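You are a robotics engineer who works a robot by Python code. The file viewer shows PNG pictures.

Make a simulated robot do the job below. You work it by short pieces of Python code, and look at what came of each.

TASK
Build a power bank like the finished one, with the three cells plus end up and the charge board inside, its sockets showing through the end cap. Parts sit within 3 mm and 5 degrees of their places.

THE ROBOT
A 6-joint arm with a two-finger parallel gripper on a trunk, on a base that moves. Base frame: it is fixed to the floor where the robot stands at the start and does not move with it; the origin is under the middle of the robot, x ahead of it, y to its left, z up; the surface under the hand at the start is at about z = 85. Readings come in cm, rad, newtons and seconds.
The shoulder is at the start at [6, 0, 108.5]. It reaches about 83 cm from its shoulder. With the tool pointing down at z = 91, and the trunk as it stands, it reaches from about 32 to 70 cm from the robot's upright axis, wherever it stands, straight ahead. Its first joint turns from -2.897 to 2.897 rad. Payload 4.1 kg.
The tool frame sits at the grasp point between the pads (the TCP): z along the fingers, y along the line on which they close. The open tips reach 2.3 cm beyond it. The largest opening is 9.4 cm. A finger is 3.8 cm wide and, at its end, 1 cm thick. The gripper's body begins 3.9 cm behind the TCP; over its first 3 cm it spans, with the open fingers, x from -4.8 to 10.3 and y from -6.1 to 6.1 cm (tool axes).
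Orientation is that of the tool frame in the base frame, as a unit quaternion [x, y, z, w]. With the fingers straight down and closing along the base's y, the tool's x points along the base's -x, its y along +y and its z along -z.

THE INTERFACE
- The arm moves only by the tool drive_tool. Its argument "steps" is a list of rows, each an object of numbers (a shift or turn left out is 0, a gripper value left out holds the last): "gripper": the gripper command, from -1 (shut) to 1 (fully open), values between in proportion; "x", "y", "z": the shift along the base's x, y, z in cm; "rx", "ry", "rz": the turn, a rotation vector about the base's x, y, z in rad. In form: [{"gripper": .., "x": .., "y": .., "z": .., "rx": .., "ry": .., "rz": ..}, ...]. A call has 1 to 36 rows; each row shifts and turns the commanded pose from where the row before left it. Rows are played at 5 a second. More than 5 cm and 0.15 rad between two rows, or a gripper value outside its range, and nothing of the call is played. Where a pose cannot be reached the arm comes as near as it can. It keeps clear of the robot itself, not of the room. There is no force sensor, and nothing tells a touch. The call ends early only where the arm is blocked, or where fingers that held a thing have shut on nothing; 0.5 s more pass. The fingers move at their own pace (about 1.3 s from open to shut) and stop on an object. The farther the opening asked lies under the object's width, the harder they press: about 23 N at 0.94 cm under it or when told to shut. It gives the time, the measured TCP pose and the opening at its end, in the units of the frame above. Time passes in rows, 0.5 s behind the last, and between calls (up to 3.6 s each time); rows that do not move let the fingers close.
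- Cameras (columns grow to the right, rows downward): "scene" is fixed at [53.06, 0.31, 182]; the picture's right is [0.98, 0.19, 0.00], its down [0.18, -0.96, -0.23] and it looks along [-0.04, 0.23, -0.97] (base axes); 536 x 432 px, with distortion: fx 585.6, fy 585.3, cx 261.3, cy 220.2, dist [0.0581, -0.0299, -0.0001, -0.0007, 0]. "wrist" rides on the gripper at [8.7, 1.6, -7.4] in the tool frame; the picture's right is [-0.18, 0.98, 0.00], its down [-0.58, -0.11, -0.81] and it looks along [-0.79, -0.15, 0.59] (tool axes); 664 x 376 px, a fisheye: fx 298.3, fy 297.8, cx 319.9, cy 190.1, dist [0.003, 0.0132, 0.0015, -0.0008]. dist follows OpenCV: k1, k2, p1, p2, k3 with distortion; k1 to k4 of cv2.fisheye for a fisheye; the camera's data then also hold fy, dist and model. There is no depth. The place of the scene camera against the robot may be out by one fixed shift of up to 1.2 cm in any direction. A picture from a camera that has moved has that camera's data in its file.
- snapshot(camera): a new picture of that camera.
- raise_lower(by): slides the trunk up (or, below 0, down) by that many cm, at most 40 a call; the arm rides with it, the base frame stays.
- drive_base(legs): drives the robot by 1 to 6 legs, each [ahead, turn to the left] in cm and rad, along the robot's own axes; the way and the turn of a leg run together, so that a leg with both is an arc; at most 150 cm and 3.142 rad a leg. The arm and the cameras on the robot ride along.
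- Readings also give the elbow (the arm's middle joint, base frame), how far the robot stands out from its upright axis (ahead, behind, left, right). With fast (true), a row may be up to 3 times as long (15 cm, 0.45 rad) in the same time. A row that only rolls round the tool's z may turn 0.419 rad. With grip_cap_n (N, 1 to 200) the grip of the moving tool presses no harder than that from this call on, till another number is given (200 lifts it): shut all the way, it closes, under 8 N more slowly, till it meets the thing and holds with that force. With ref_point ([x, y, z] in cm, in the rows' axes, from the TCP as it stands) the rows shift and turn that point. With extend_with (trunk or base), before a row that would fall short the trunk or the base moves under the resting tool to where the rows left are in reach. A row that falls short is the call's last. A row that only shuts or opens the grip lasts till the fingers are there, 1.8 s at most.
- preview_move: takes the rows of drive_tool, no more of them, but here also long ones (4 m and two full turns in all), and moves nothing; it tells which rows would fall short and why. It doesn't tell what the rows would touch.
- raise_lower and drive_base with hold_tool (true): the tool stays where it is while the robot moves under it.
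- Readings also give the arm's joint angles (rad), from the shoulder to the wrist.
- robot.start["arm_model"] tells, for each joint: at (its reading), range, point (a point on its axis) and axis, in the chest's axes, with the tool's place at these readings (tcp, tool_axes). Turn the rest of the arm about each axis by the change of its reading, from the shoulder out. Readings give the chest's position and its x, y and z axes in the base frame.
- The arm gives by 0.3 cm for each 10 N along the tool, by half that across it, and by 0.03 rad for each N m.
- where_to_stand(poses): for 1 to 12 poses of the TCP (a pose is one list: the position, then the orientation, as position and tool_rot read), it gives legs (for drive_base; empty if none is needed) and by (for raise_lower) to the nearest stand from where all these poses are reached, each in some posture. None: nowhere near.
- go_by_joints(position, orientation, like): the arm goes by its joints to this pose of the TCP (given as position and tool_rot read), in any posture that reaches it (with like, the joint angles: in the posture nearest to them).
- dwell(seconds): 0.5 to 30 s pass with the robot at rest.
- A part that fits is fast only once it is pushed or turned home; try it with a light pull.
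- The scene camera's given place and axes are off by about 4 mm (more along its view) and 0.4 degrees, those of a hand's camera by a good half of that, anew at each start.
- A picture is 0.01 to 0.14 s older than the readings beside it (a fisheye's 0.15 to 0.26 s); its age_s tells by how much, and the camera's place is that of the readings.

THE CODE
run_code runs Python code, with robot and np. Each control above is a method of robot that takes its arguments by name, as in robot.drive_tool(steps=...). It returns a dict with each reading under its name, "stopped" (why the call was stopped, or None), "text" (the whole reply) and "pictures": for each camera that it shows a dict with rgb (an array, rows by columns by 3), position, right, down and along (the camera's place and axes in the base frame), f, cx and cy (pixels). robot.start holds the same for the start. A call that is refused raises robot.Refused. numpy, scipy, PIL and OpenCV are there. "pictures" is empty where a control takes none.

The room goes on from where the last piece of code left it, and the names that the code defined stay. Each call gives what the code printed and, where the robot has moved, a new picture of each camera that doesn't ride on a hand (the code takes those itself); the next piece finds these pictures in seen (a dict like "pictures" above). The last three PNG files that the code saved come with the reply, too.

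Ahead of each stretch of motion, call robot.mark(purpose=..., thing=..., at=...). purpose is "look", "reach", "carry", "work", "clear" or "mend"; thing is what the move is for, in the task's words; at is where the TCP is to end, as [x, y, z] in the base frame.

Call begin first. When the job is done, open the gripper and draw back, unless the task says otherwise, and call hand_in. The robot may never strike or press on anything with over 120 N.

Request:
begin()

```text
The code runs in /workdir/runs/start0.
t: 0.0
position: [41.16, -19.27, 119.48]
tool_rot: [0.0, 1.0, 0.0, 0.0]
gripper_width: 9.39
joint angles: [0.501, 0.084, 0.0, 1.658, 0.0, 1.4, -0.501]
elbow: [11.5, -2.99, 139.59]
trunk travel left (down, up): [-51.5, 7.5]
robot x, y, heading: [0.24, 0.1, -0.0]
stands out: [46.2, 25.5, 27.6, 26.8]
chest position: [-0.1, 0.09, 108.41]
chest axes: [[1.0, 0.0, 0.0], [0.0, 1.0, 0.0], [0.0, 0.0, 1.0]]
at 0 s; pictures: scene
```

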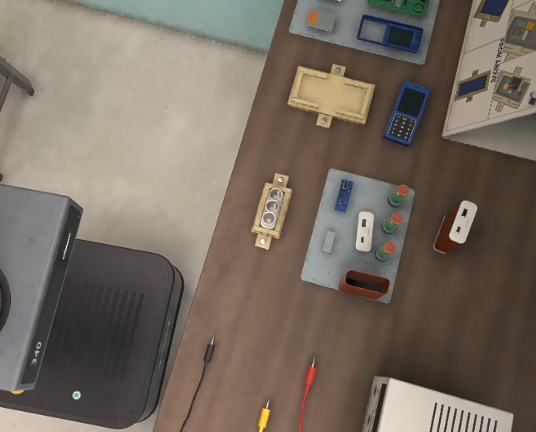

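```python
import cv2, json
from PIL import Image
s=robot.start
for k,v in s.items():
    if k!='pictures': print(k,v)
for k,v in s['pictures'].items():
    print(k,{a:b for a,b in v.items() if a!='rgb'})
im=robot.snapshot(camera='scene')
print(im.keys())
p=im['pictures']['scene']
Image.fromarray(p['rgb']).crop((230,140,500,320)).resize((1350,900),Image.LANCZOS).save('a.png')
w=robot.snapshot(camera='wrist')['pictures']['wrist']
print({a:b for a,b in w.items() if a!='rgb'})
Image.fromarray(w['rgb']).resize((1328,752),Image.LANCZOS).save('b.png')
Image.fromarray(p['rgb']).resize((1340,1080),Image.LANCZOS).save('c.png')
```

```text
stopped None
text t: 0.0
position: [41.16, -19.27, 119.48]
tool_rot: [0.0, 1.0, 0.0, 0.0]
gripper_width: 9.39
joint angles: [0.501, 0.084, 0.0, 1.658, 0.0, 1.4, -0.501]
elbow: [11.5, -2.99, 139.59]
trunk travel left (down, up): [-51.5, 7.5]
robot x, y, heading: [0.24, 0.1, -0.0]
stands out: [46.2, 25.5, 27.6, 26.8]
chest position: [-0.1, 0.09, 108.41]
chest axes: [[1.0, 0.0, 0.0], [0.0, 1.0, 0.0], [0.0, 0.0, 1.0]]
t 0.0
position [41.16, -19.27, 119.48]
tool_rot [0.0, 1.0, 0.0, 0.0]
gripper_width 9.39
joint angles [0.501, 0.084, 0.0, 1.658, 0.0, 1.4, -0.501]
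elbow [11.5, -2.99, 139.59]
trunk travel left (down, up) [-51.5, 7.5]
robot x, y, heading [0.24, 0.1, -0.0]
stands out [46.2, 25.5, 27.6, 26.8]
chest position [-0.1, 0.09, 108.41]
chest axes [[1.0, 0.0, 0.0], [0.0, 1.0, 0.0], [0.0, 0.0, 1.0]]
arm_model {'at': [0.50143, 0.0836, 0.0, 1.65789, 0.0, 1.4001, -0.50143], 'range': [[-2.86234, 2.86234], [-1.46608, 2.05949], [0.0, 0.0], [0.03491, 2.56563], [-2.86234, 2.86234], [-2.00713, 2.00713], [-3.00197, 3.00197]], 'point': [[6.0, 0.0, -16.08], [6.0, 0.0, 0.01], [6.69, -0.38, 9.34], [11.45, -2.99, 30.81], [21.31, -8.39, 32.55], [41.1, -19.25, 28.66], [41.1, -19.25, 21.66]], 'axis': [[0.0, 0.0, -1.0], [0.4807, 0.8769, 0.0], [0.0, 0.0, 0.0], [0.4807, 0.8769, 0.0], [0.8641, -0.4737, -0.17], [0.4807, 0.8769, 0.0], [0.0, 0.0, -1.0]], 'slides': [False, False, False, False, False, False, False], 'tcp': [41.1, -19.25, 10.96], 'tool_axes': [[-1.0, 0.0, 0.0], [0.0, 1.0, 0.0], [0.0, 0.0, -1.0]]}
scene {'position': array([ 53.06,   0.31, 182.  ]), 'right': array([0.9827, 0.1852, 0.    ]), 'down': array([ 0.1802, -0.9561, -0.2313]), 'along': array([-0.0428,  0.2273, -0.9729]), 'f': 585.6, 'cx': 261.3, 'cy': 220.2, 'fy': 585.3, 'dist': array([ 0.0581, -0.0299, -0.0001, -0.0007,  0.    ]), 'model': 'radial', 'age_s': 0.115}
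wrist {'position': array([ 32.41, -17.55, 126.81]), 'right': array([ 0.184 ,  0.9829, -0.    ]), 'down': array([ 0.5815, -0.1088,  0.8062]), 'along': array([ 0.7924, -0.1484, -0.5916]), 'f': 298.3, 'cx': 319.9, 'cy': 190.1, 'fy': 297.8, 'dist': array([ 0.003 ,  0.0132,  0.0015, -0.0008]), 'model': 'fisheye', 'age_s': 0.169}
dict_keys(['stopped', 'text', 'taken', 'pictures'])
{'position': array([ 32.41, -17.55, 126.81]), 'right': array([ 0.184 ,  0.9829, -0.    ]), 'down': array([ 0.5815, -0.1088,  0.8062]), 'along': array([ 0.7924, -0.1484, -0.5916]), 'f': 298.3, 'cx': 319.9, 'cy': 190.1, 'fy': 297.8, 'dist': array([ 0.003 ,  0.0132,  0.0015, -0.0008]), 'model': 'fisheye', 'age_s': 0.169}
at 0 s; pictures: a.png, b.png, c.png
```

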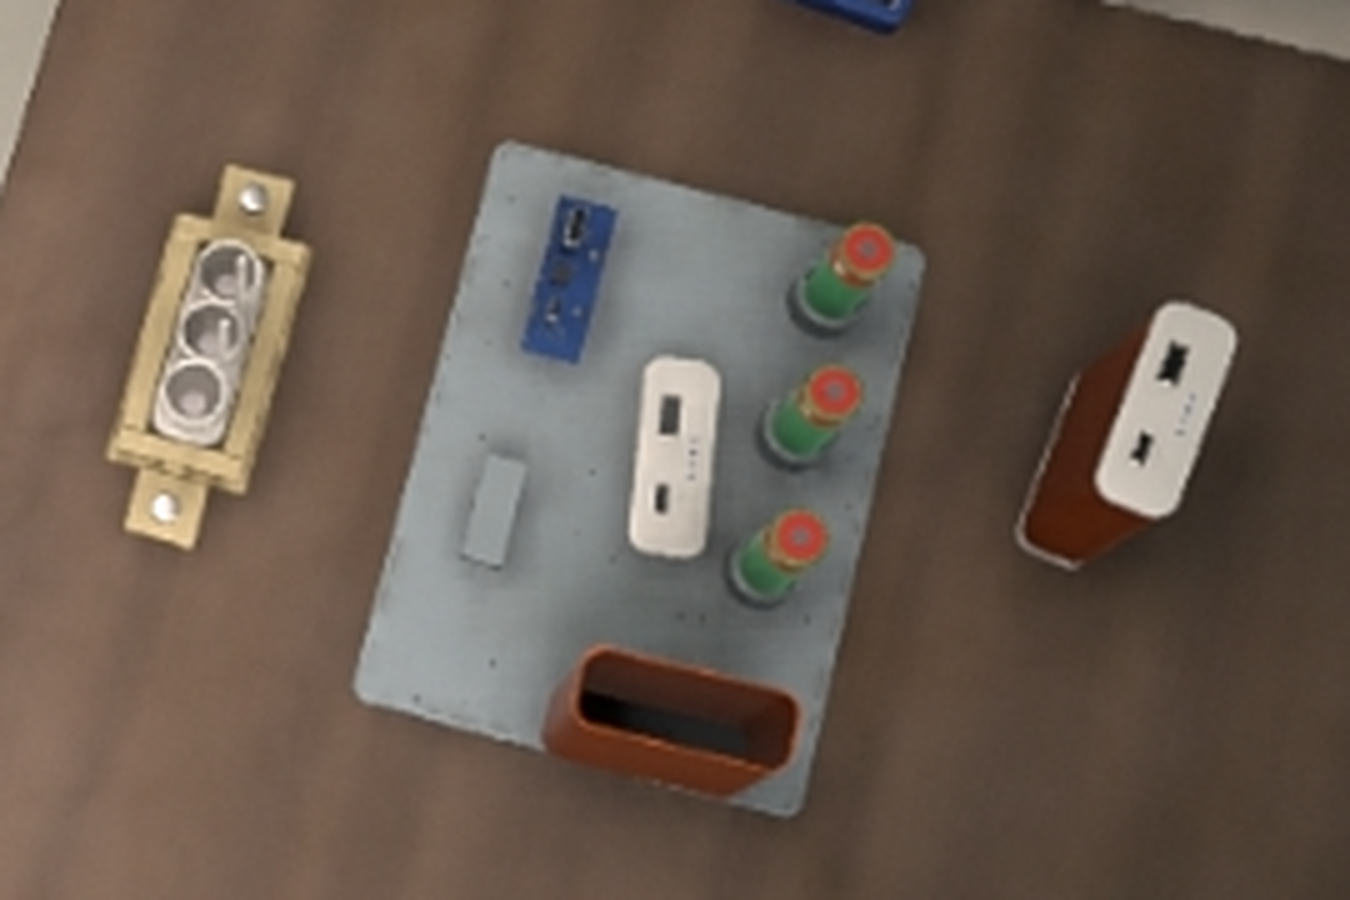

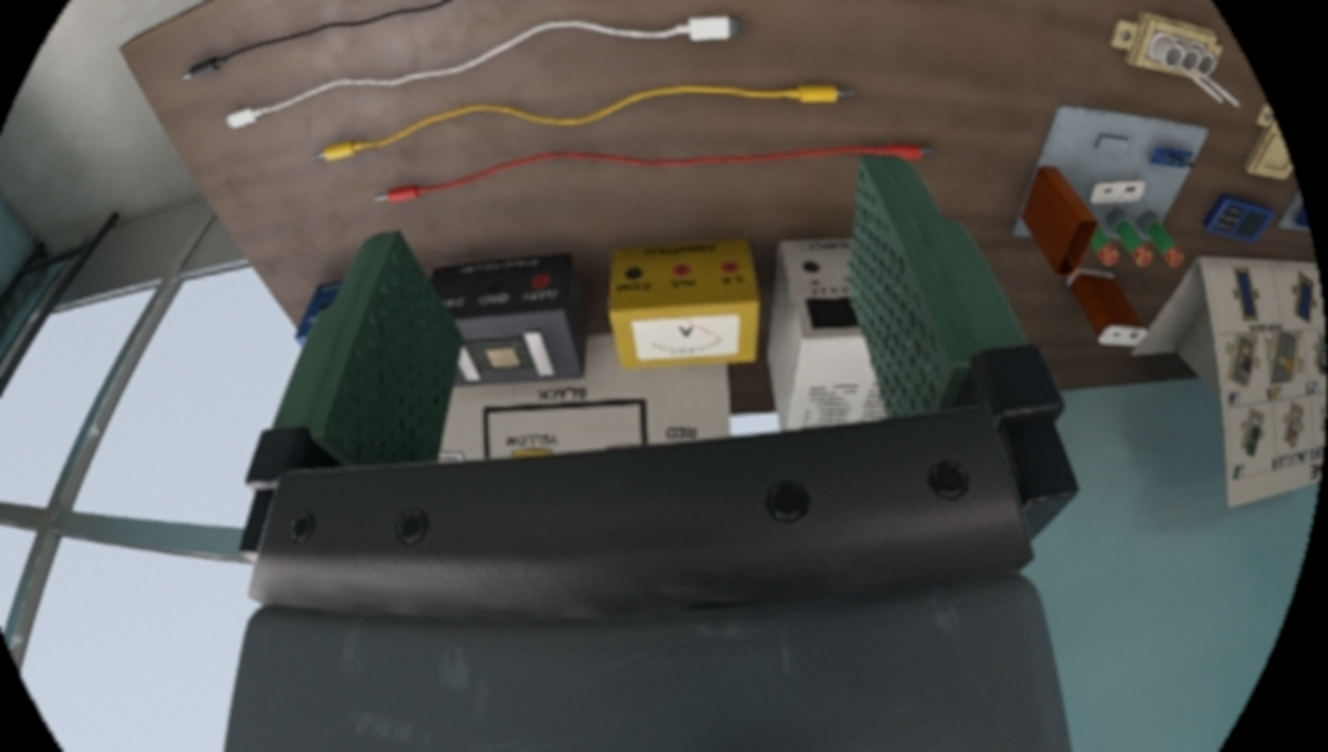

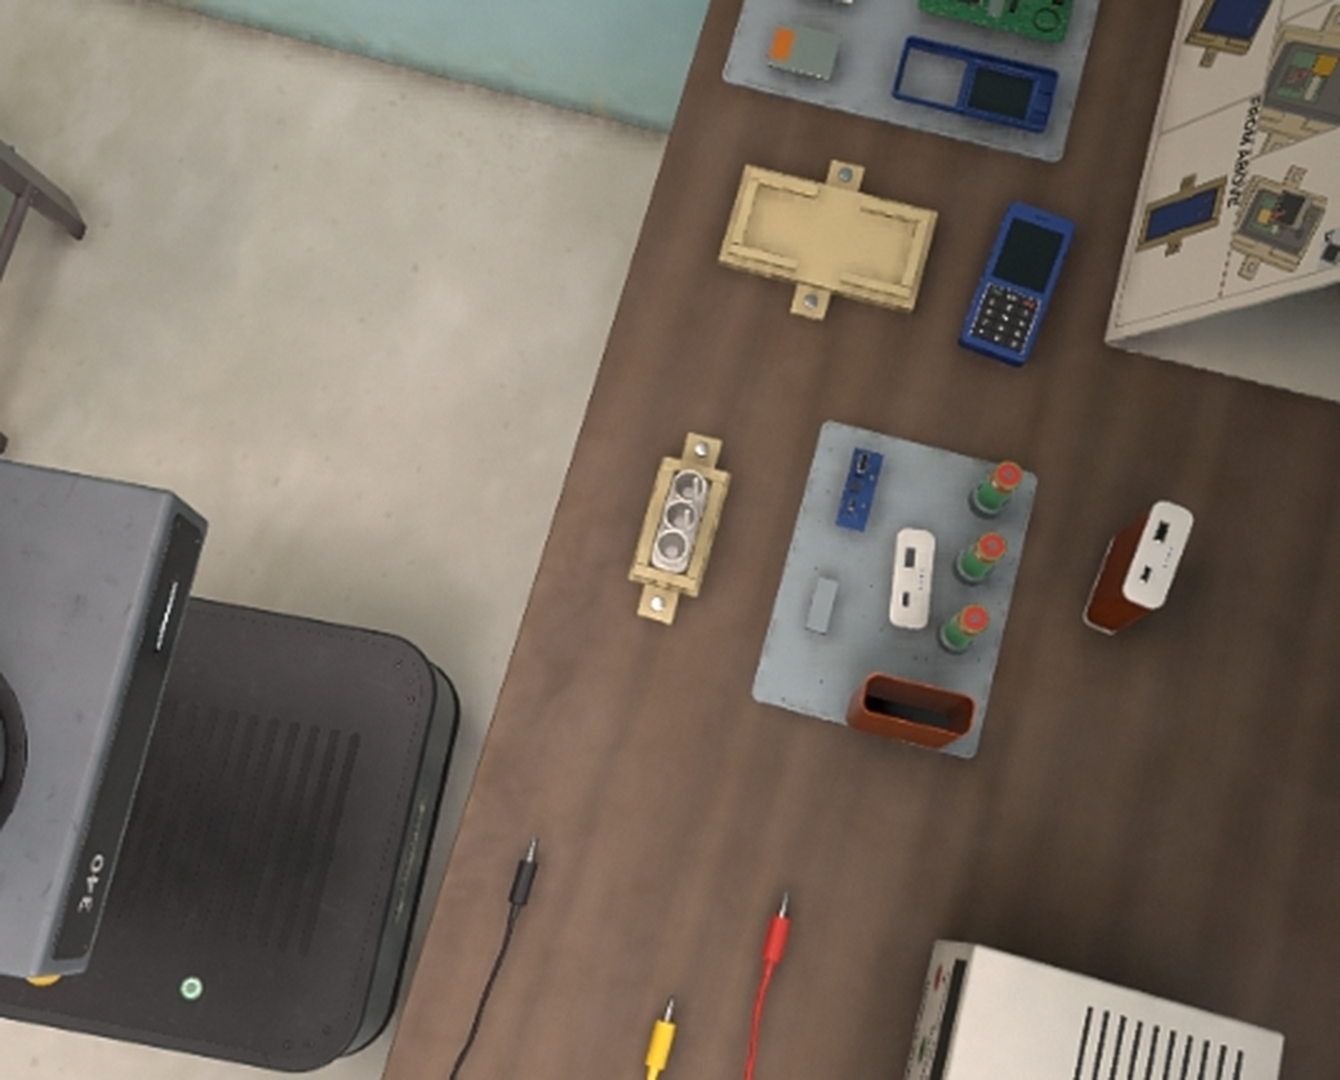

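```python
from scipy.spatial.transform import Rotation as R
from scipy.optimize import least_squares
def Kof(c): return np.array([[c['f'],0,c['cx']],[0,c['fy'],c['cy']],[0,0,1.]])
def Rof(c): return np.array([c['right'],c['down'],c['along']])
def proj(c,P):
    P=np.asarray(P,float); sh=P.shape[:-1]; P=P.reshape(-1,3)
    X=(P-c['position'])@Rof(c).T
    d=c['dist']
    if c['model']=='fisheye':
        r=np.hypot(X[:,0],X[:,1]); th=np.arctan2(r,X[:,2])
        td=th*(1+d[0]*th**2+d[1]*th**4+d[2]*th**6+d[3]*th**8)
        x=X[:,0]/np.maximum(r,1e-9)*td; y=X[:,1]/np.maximum(r,1e-9)*td
    else:
        a=X[:,0]/X[:,2]; b=X[:,1]/X[:,2]; r2=a*a+b*b
        k=1+d[0]*r2+d[1]*r2**2+d[4]*r2**3
        x=a*k+2*d[2]*a*b+d[3]*(r2+2*a*a); y=b*k+d[2]*(r2+2*b*b)+2*d[3]*a*b
    return np.stack([x*c['f']+c['cx'],y*c['fy']+c['cy']],-1).reshape(sh+(2,))
def ray(c,uv):
    uv=np.asarray(uv,float)
    if c['model']=='fisheye':
        x=(uv[0]-c['cx'])/c['f']; y=(uv[1]-c['cy'])/c['fy']; td=np.hypot(x,y); th=td; d=c['dist']
        for i in range(30):
            th=td/(1+d[0]*th**2+d[1]*th**4+d[2]*th**6+d[3]*th**8)
        v=np.array([x/td*np.sin(th),y/td*np.sin(th),np.cos(th)])
    else:
        q=cv2.undistortPoints(uv.reshape(1,1,2),Kof(c),np.array(c['dist']))[0,0]
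        v=np.array([q[0],q[1],1]); v/=np.linalg.norm(v)
    return v@Rof(c)
def bp(c,uv,z):
    r=ray(c,uv); return c['position']+r*(z-c['position'][2])/r[2]
def tri(obs):
    A=np.zeros((3,3));b=np.zeros(3)
    for c,uv in obs:
        r=ray(c,uv); M=np.eye(3)-np.outer(r,r); A+=M; b+=M@c['position']
    P=np.linalg.solve(A,b)
    return P,[np.round(proj(c,P)-uv,1) for c,uv in obs]
def crop(c,box,sc,name,grid=10):
    x0,y0,x1,y1=box
    im=np.array(Image.fromarray(c['rgb']).crop(box).resize(((x1-x0)*sc,(y1-y0)*sc),Image.BICUBIC))
    if grid:
        for x in range((x0//grid+1)*grid,x1,grid):
            X=int((x-x0+.5)*sc); cv2.line(im,(X,0),(X,8),(255,255,0),1); cv2.putText(im,str(x),(X-12,20),0,.4,(255,255,0),1)
        for y in range((y0//grid+1)*grid,y1,grid):
            Y=int((y-y0+.5)*sc); cv2.line(im,(0,Y),(8,Y),(255,255,0),1); cv2.putText(im,str(y),(10,Y+4),0,.4,(255,255,0),1)
    if name: Image.fromarray(im).save(name)
    return im
S0=p; W0=w
np.set_printoptions(precision=3,suppress=True)
crop(W0,(490,0,664,190),6,'a.png')
crop(S0,(240,165,310,255),12,'b.png')
crop(S0,(315,170,420,305),8,'c.png')
for n,uv,z in [('screw1',(280.2,179.2),85.5),('screw2',(262.5,241),85.5),('c1',(403,189.5),92),('c2',(396,218),92),('c3',(389.5,247),92),('cap',(364.5,231),87),('board',(343.5,195),87),('sleeve',(367,281),94),('fin',(463,222),95)]:
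    print(n,bp(S0,uv,z))
```

```text
screw1 [50.669 30.593 85.5  ]
screw2 [49.678 19.362 85.5  ]
c1 [70.377 30.469 92.   ]
c2 [69.912 25.621 92.   ]
c3 [69.538 20.816 92.   ]
cap [66.035 23.864 87.   ]
board [61.669 29.353 87.   ]
sleeve [66.557 14.571 94.   ]
fin [79.359 26.027 95.   ]
at 0 s; pictures: a.png, b.png, c.png
```

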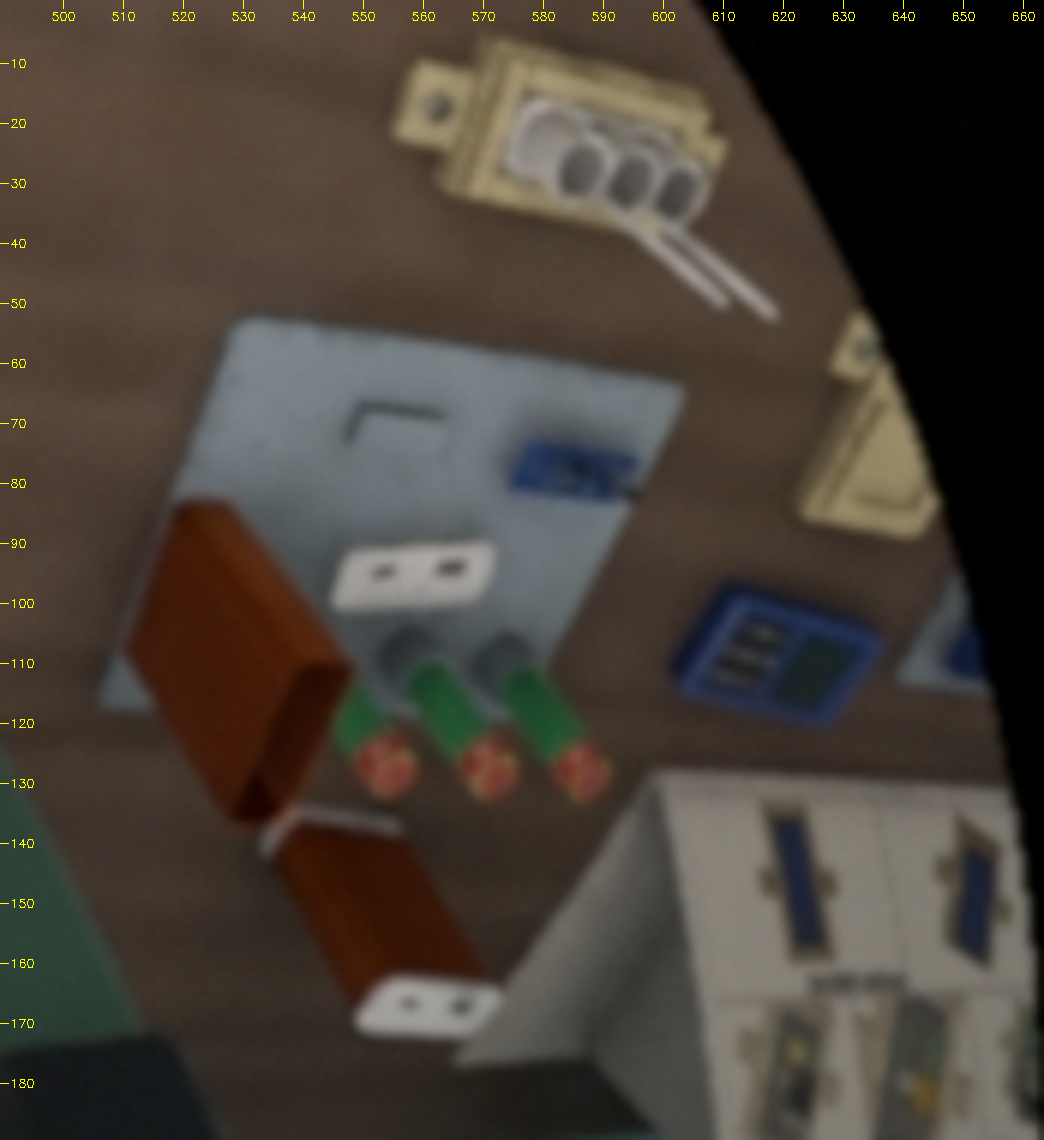

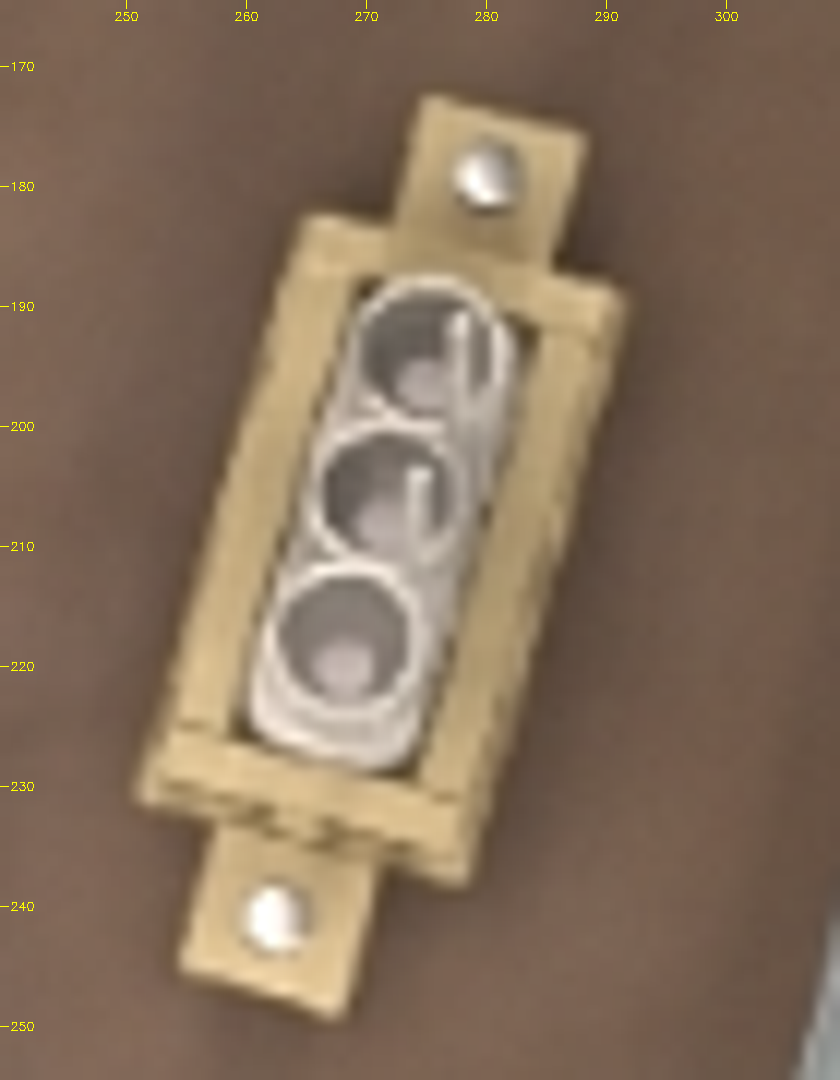

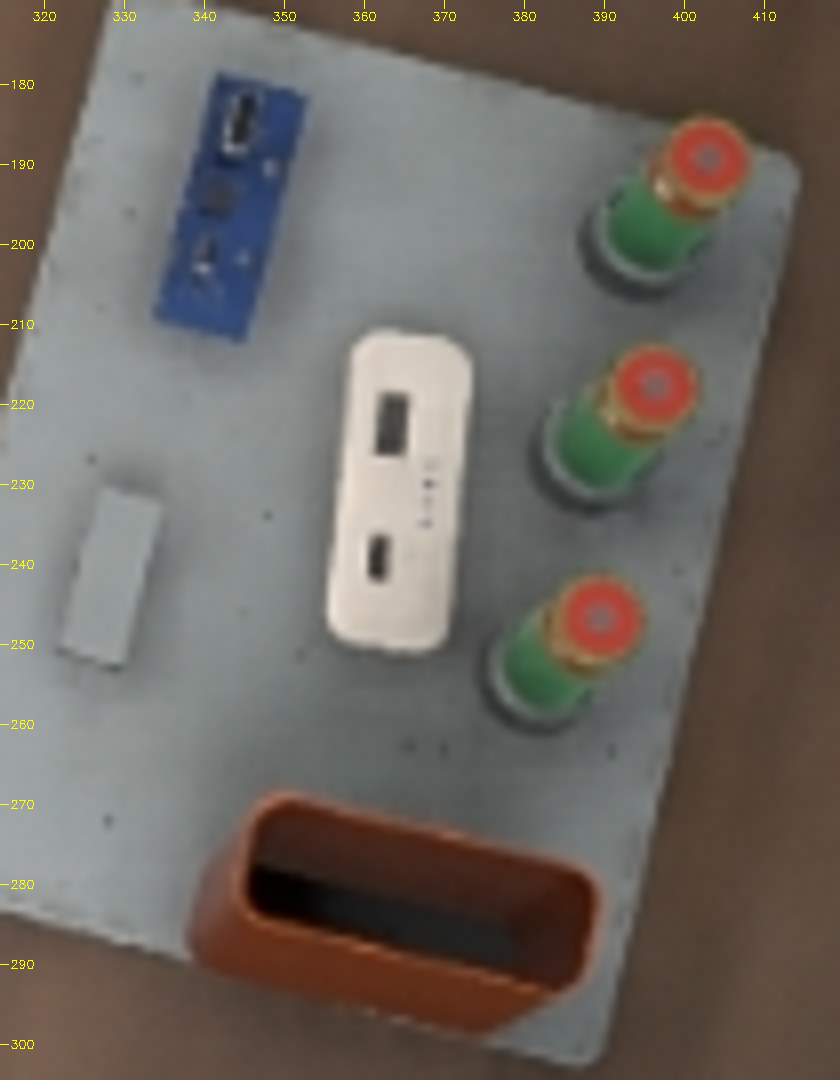

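```python
for n,uv,z in [('edge1',(284,0),85),('edge2',(153,431),85),('edge3',(215,232),85),('chestTL',(69,197),92.4),('chestFL',(82,208),90),('chestFR',(34,388),90),('baseFL',(172,275),25),('baseFR',(148,400),25),('baseFL',(183,285),10)]:
    print(n,bp(S0,uv,z))
for n,a,b in [('screw2',(262.5,241),(562.5,17.5)),('c1',(403,189.3),(586,128)),('c2',(396.5,217.8),(571,127.3)),('c3',(389.7,246.8),(554,127)),('post1',(278,191.3),(618,52)),('post2',(274.5,204),(610,50)),('capA',(363.5,222.5),(564.5,94)),('capC',(361.7,239),(553.3,94.7)),('finA',(464.3,212.3),(566,167)),('finC',(457.8,229.3),(557.7,166.5)),('trayTL',(330,168),(603.5,64)),('trayBL',(300.5,279),(528.5,52.3))]:
    print(n,*tri([(S0,a),(W0,b)]))
def Q(yaw): return (R.from_euler('z',yaw)*R.from_quat([0,1,0,0])).as_quat()
poses=[[70.4,30.5,93,*Q(1.48)],[70.4,30.5,105,*Q(1.48)],[66.5,14.6,93,*Q(0)],[50.2,25,94,*Q(1.48)],[50.2,25,107,*Q(1.48)],[61.7,29.4,88,*Q(1.48)],[66,24,88,*Q(1.6)]]
print(robot.where_to_stand(poses=[[float(x) for x in q] for q in poses])['text'])
```

```text
edge1 [45.163 65.019 85.   ]
edge2 [ 38.493 -13.291  85.   ]
edge3 [41.468 19.5   85.   ]
chestTL [18.619 19.324 92.4  ]
chestFL [20.209 18.435 90.   ]
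chestFR [20.416 -9.837 90.   ]
baseFL [25.356 17.64  25.   ]
baseFR [ 26.501 -14.716  25.   ]
baseFL [26.529 17.008 10.   ]
screw2 [49.358 19.724 84.557] [array([-1.4, -1.3]), array([-1.3,  1.3])]
c1 [70.526 31.325 90.078] [array([-1.2, -1.3]), array([-1. ,  0.7])]
c2 [70.058 26.425 90.163] [array([-1.5, -1.7]), array([-1.3,  1. ])]
c3 [69.632 21.5   90.23 ] [array([-1.4, -1.8]), array([-1.4,  1. ])]
post1 [50.577 26.377 92.982] [array([-1.6, -1.3]), array([-1.4,  1.3])]
post2 [50.405 24.242 92.956] [array([-1.6, -1.4]), array([-1.4,  1.3])]
capA [65.644 26.041 84.954] [array([-1.5, -1.6]), array([-1.3,  1.1])]
capC [65.824 23.136 84.874] [array([-1.2, -1.4]), array([-1.1,  0.9])]
finA [79.817 28.543 92.73 ] [array([-1.5, -1.8]), array([-1.3,  0.8])]
finC [79.107 25.604 92.847] [array([-1.4, -1.8]), array([-1.3,  0.8])]
trayTL [58.492 34.892 84.104] [array([-1.8, -1.6]), array([-1.4,  1.3])]
trayBL [56.85  14.668 83.907] [array([-1.2, -1.5]), array([-1.3,  1.1])]
legs: [[0.0, 0.785], [21.21, 0.0], [0.0, -0.785]]
by: 0.0
at 0 s; pictures: scene
```

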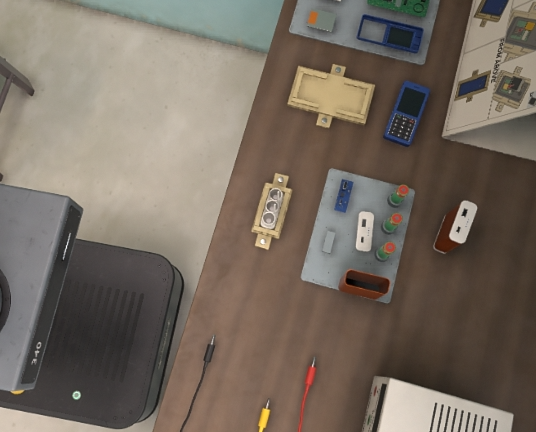

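```python
def row(d,r=(0,0,0),g=None):
    o=dict(x=float(d[0]),y=float(d[1]),z=float(d[2]),rx=float(r[0]),ry=float(r[1]),rz=float(r[2]))
    if g is not None: o['gripper']=float(g)
    return o
P=np.array(s['position']); yaw=0; rows=[]
for q,y in [((69.6,21,101),1.48),((69.6,21,91),1.48),((70.6,31.3,101),1.48),((70.6,31.3,91),1.48),((70.6,31.3,101),1.48),((50.2,25,106),1.48),((50.2,25,92),1.48),((61.7,30,87),1.48),((66.5,15,92),-0.08),((66,24.5,87),1.6)]:
    q=np.array(q)-[10.5,0,0]; rows.append(row(q-P,(0,0,y-yaw))); P=q; yaw=y
print(robot.preview_move(steps=rows)['text'])
```

```text
every row is in reach
at 0 s; pictures: scene
```

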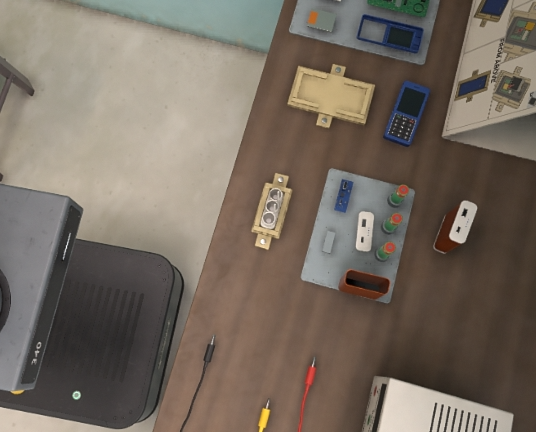

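```python
def avg(cam,n=6):
    cs=[robot.snapshot(camera=cam)['pictures'][cam] for i in range(n)]
    c=dict(cs[-1]); c['rgb']=np.mean([x['rgb'].astype(float) for x in cs],0).round().astype(np.uint8); return c
S0=avg('scene'); W0=avg('wrist')
robot.mark(purpose='reach',thing='first cell',at=[51.7,-19.3,119.5])
r=robot.drive_base(legs=[[10.5,0]])
print(r['text'])
cur=r
W1=avg('wrist')
crop(W1,(0,0,664,376),2,'a.png',50);
```

```text
t: 1.2
position: [51.5, -19.19, 119.52]
tool_rot: [0.0, 1.0, 0.0, 0.0]
gripper_width: 9.39
joint angles: [0.501, 0.084, 0.0, 1.658, 0.0, 1.401, -0.501]
elbow: [21.95, -2.8, 139.23]
trunk travel left (down, up): [-51.5, 7.5]
robot x, y, heading: [10.49, 0.28, -0.009]
stands out: [46.0, 25.5, 27.6, 26.8]
chest position: [10.5, -0.05, 108.4]
chest axes: [[1.0, 0.0, 0.001], [0.0, 1.0, 0.0], [-0.001, 0.0, 1.0]]
at 1 s; pictures: scene, a.png
```

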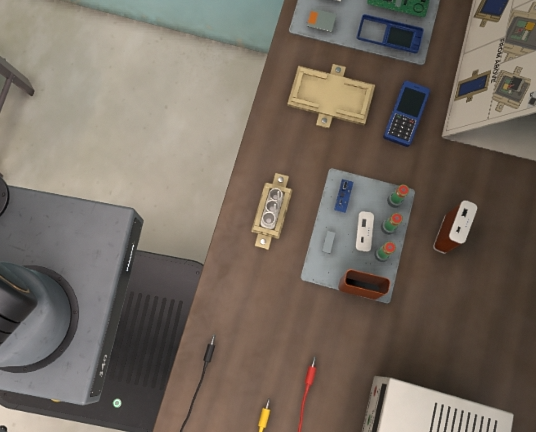

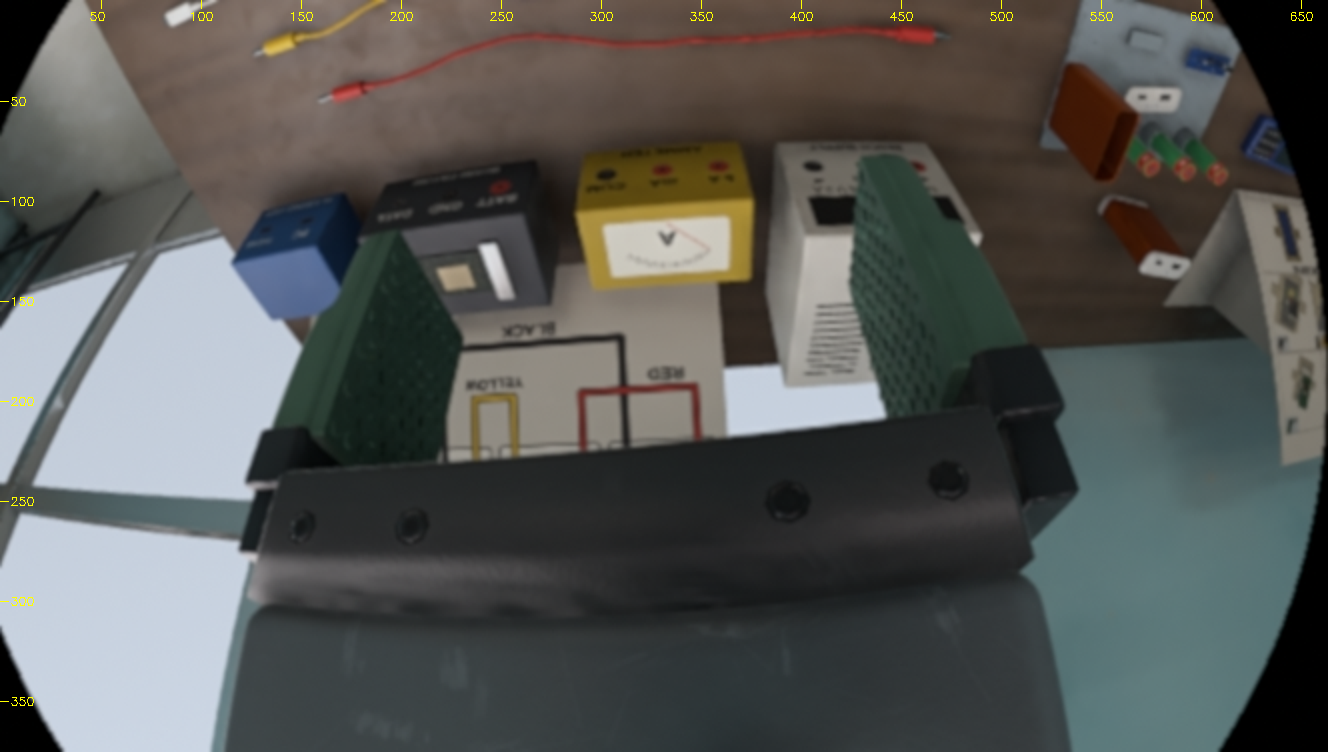

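```python
from scipy.interpolate import PchipInterpolator
RD=R.from_quat([0,1,0,0])
def ROT(yaw): return R.from_euler('z',yaw)*RD
def gcmd(w): return float(np.clip(w/9.4*2-1,-1,1))
cmdP=np.array(cur['position']); cmdR=R.from_quat(cur['tool_rot']); cmdW=9.4
LOG=[]
def plan(wps,vmax=3.5,wmax=0.12,nmin=2):
    # wps: list of (pos, Rotation or None, width or None); smooth path with eased ends
    Ps=[cmdP];Rs=[np.zeros(3)];Ws=[cmdW]
    for p_,r_,w_ in wps:
        Ps.append(np.array(p_,float)); Rs.append(Rs[-1] if r_ is None else (r_*cmdR.inv()).as_rotvec()); Ws.append(Ws[-1] if w_ is None else w_)
    Ps=np.array(Ps);Rs=np.array(Rs)
    seg=np.maximum(np.maximum(np.linalg.norm(np.diff(Ps,axis=0),axis=1)/vmax,np.linalg.norm(np.diff(Rs,axis=0),axis=1)/wmax),1e-3)
    T=np.r_[0,np.cumsum(seg)]
    f=PchipInterpolator(T,np.c_[Ps,Rs,Ws])
    n=max(nmin,int(np.ceil(T[-1]+1.5)))
    while True:
        v=np.minimum(1,np.minimum(np.arange(n)+1,n-np.arange(n))/2.5); u=np.r_[0,np.cumsum(v)]/v.sum()*T[-1]
        X=f(np.minimum(u,T[-1])); rows=[]; ok=True
        for a,b in zip(X[:-1],X[1:]):
            dr=(R.from_rotvec(b[3:6])*R.from_rotvec(a[3:6]).inv()).as_rotvec()
            if np.linalg.norm(dr)>0.148 or np.linalg.norm(b[:3]-a[:3])>4.9: ok=False
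            rows.append(row(b[:3]-a[:3],dr,gcmd(b[6]) if abs(b[6]-a[6])>1e-6 else None))
        if ok: break
        n+=1
    return rows,X
def go(wps,vmax=3.5,wmax=0.12,nmin=2,**kw):
    global cmdP,cmdR,cmdW,cur
    rows,X=plan(wps,vmax,wmax,nmin)
    cur=robot.drive_tool(steps=rows,**kw)
    cmdP=X[-1,:3].copy(); cmdR=R.from_rotvec(X[-1,3:6])*cmdR; cmdW=X[-1,6]
    rep(len(rows)); return cur
def rep(n=0):
    LOG.append((cmdP.copy(),cmdR,{k:v for k,v in cur.items() if k!='pictures'}))
    print('rows',n,'stopped',cur['stopped'],'cmd',cmdP,'meas',cur['position'],'d',np.array(cur['position'])-cmdP,'dR',(R.from_quat(cur['tool_rot'])*cmdR.inv()).as_rotvec(),'w',cur['gripper_width'],'q',cur['joint angles'],'trunk',cur['trunk travel left (down, up)'])
Rt0=R.from_quat(s['tool_rot'])
camR_tool=Rt0.inv().apply(Rof(W0)); camP_tool=np.array([8.7,1.6,-7.4])
def camat(P,Rt):
    c=dict(W0); c['position']=np.array(P)+Rt.apply(camP_tool); M=Rt.apply(camR_tool); c['right'],c['down'],c['along']=M; return c
print(proj(camat((52.5,21,101.5),ROT(0.9)),[[50.5,25.3,93.5],[50.2,25,85],[49.6,19.5,85],[50.7,30.6,85],[61.7,29.8,86],[66,24,86],[66.5,15,93]]))
robot.mark(purpose='reach',thing='first cell',at=[69.6,21.2,92])
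go([((52.5,21,101.5),ROT(0.9),None)])
print(cur['text'])
W2=avg('wrist'); print(W2['position'],cur['pictures'].keys())
crop(W2,(0,0,664,376),2,'a.png',50);
```

```text
[[394.191  86.475]
 [374.883  27.333]
 [330.471 -20.709]
 [411.319  70.148]
 [326.023 135.774]
 [257.459 132.723]
 [154.023 145.808]]
rows 15 stopped None cmd [ 52.5  21.  101.5] meas [52.51, 21.12, 101.41] d [ 0.01  0.12 -0.09] dR [-0.004  0.    -0.002] w 9.39 q [-0.531, 0.312, 0.0, 1.922, -0.003, 0.911, -0.365] trunk [-51.5, 7.5]
t: 4.6
position: [52.51, 21.12, 101.41]
tool_rot: [-0.434, 0.901, -0.002, -0.001]
gripper_width: 9.39
joint angles: [-0.531, 0.312, 0.0, 1.922, -0.003, 0.911, -0.365]
elbow: [27.75, 6.71, 137.03]
joints allow a turn about the tool's z of: [3.316, -2.618]
trunk travel left (down, up): [-51.5, 7.5]
robot x, y, heading: [10.48, 0.28, -0.009]
stands out: [48.1, 25.5, 27.6, 26.8]
chest position: [10.46, -0.04, 108.43]
chest axes: [[1.0, 0.0, 0.0], [0.0, 1.0, -0.0001], [0.0, 0.0001, 1.0]]
[ 45.98  15.29 108.97] dict_keys([])
at 5 s; pictures: scene, a.png
```

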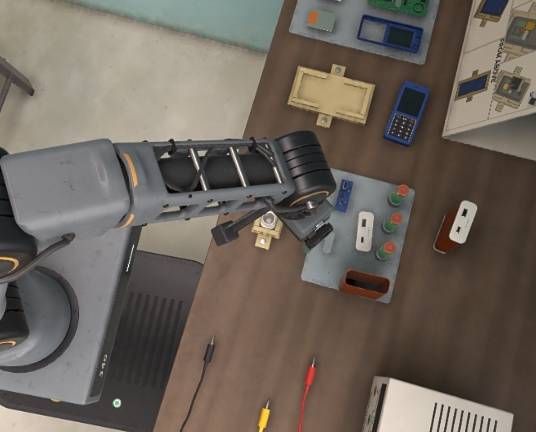

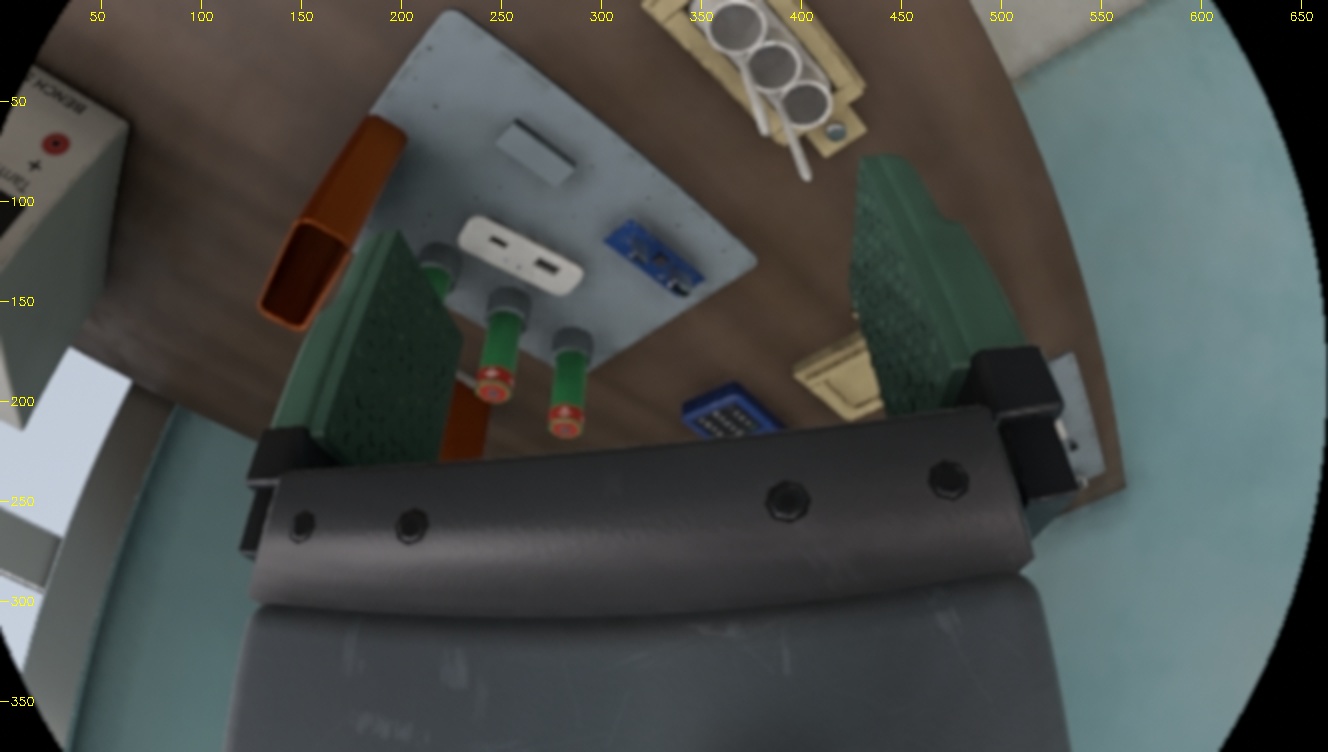

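```python
crop(W2,(310,0,450,100),9,'a.png');
crop(W2,(220,95,360,225),8,'b.png');
W2['tcp']=(np.array(cur['position']),R.from_quat(cur['tool_rot']))
go([((60.5,21.2,99.5),ROT(1.485),None)])
W3=avg('wrist'); W3['tcp']=(np.array(cur['position']),R.from_quat(cur['tool_rot']))
crop(W3,(0,0,664,376),2,'c.png',50);
print([robot.snapshot(camera='wrist')['pictures']['wrist']['position'] for i in range(3)], camat(*W3['tcp'])['position'])
```

```text
rows 7 stopped None cmd [60.5 21.2 99.5] meas [60.5, 21.18, 99.54] d [ 0.   -0.02  0.04] dR [-0.004  0.002 -0.   ] w 9.39 q [-0.449, 0.541, 0.0, 1.634, -0.002, 0.97, -1.035] trunk [-51.5, 7.5]
[array([ 58.29,  12.76, 106.83]), array([ 58.29,  12.76, 106.83]), array([ 58.29,  12.76, 106.83])] [ 58.168  12.681 106.979]
at 6 s; pictures: scene, a.png, b.png, c.png
```

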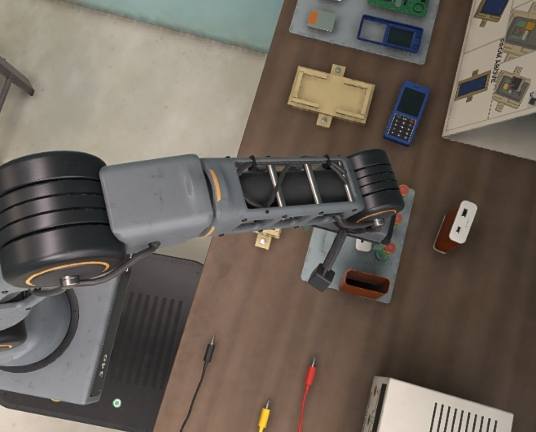

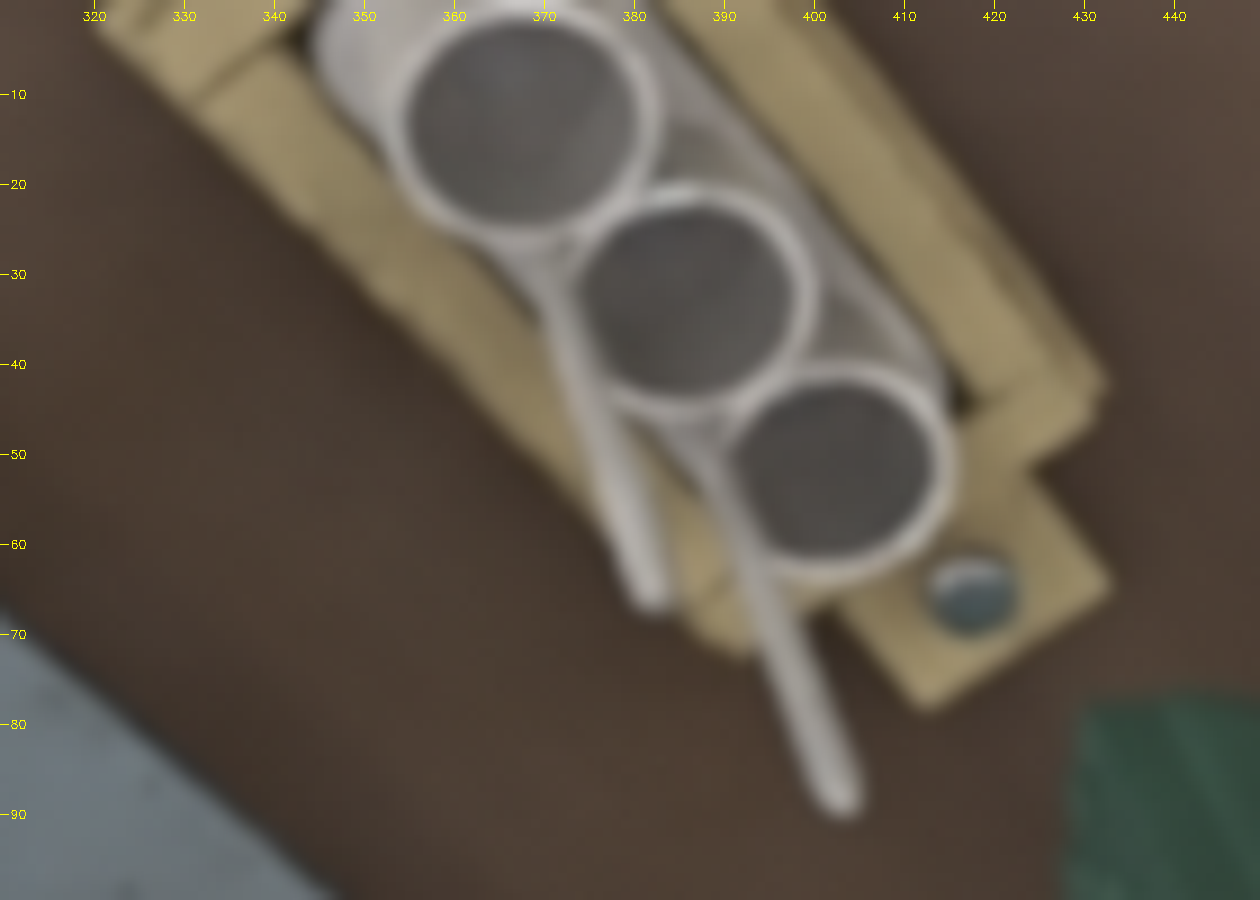

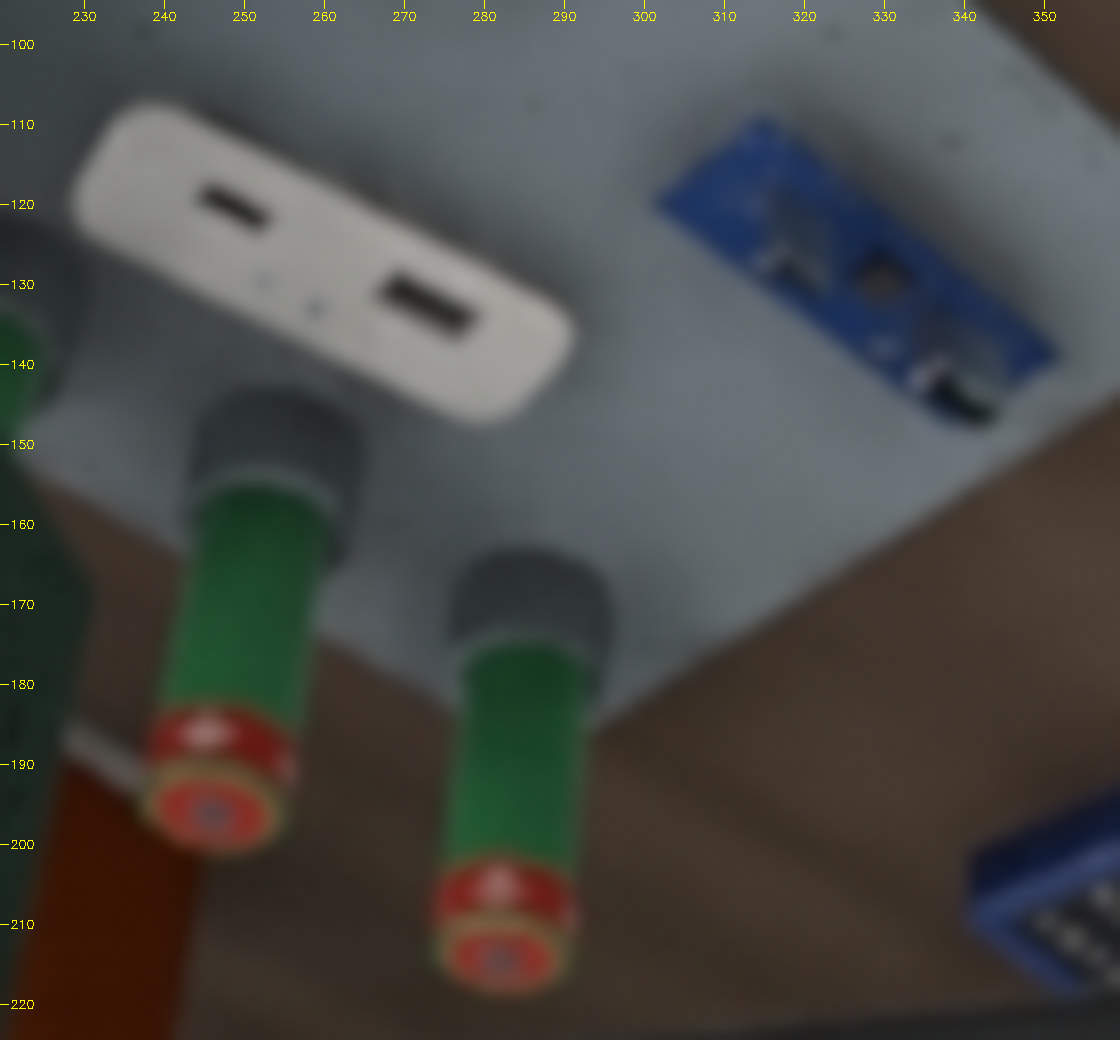

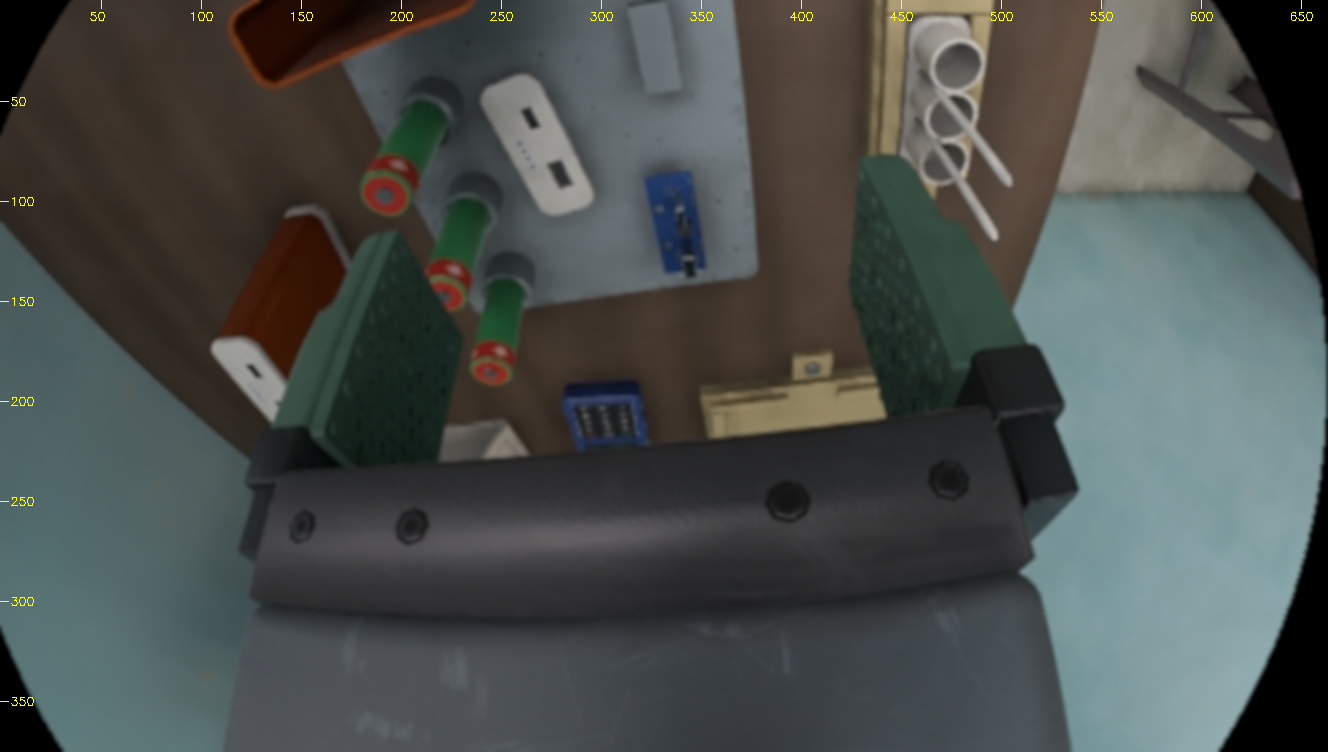

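```python
crop(W3,(420,0,530,130),8,'a.png');
crop(W3,(170,30,305,200),6,'b.png');
crop(W3,(305,70,385,150),12,'c.png');
```

```text
at 6 s; pictures: a.png, b.png, c.png
```

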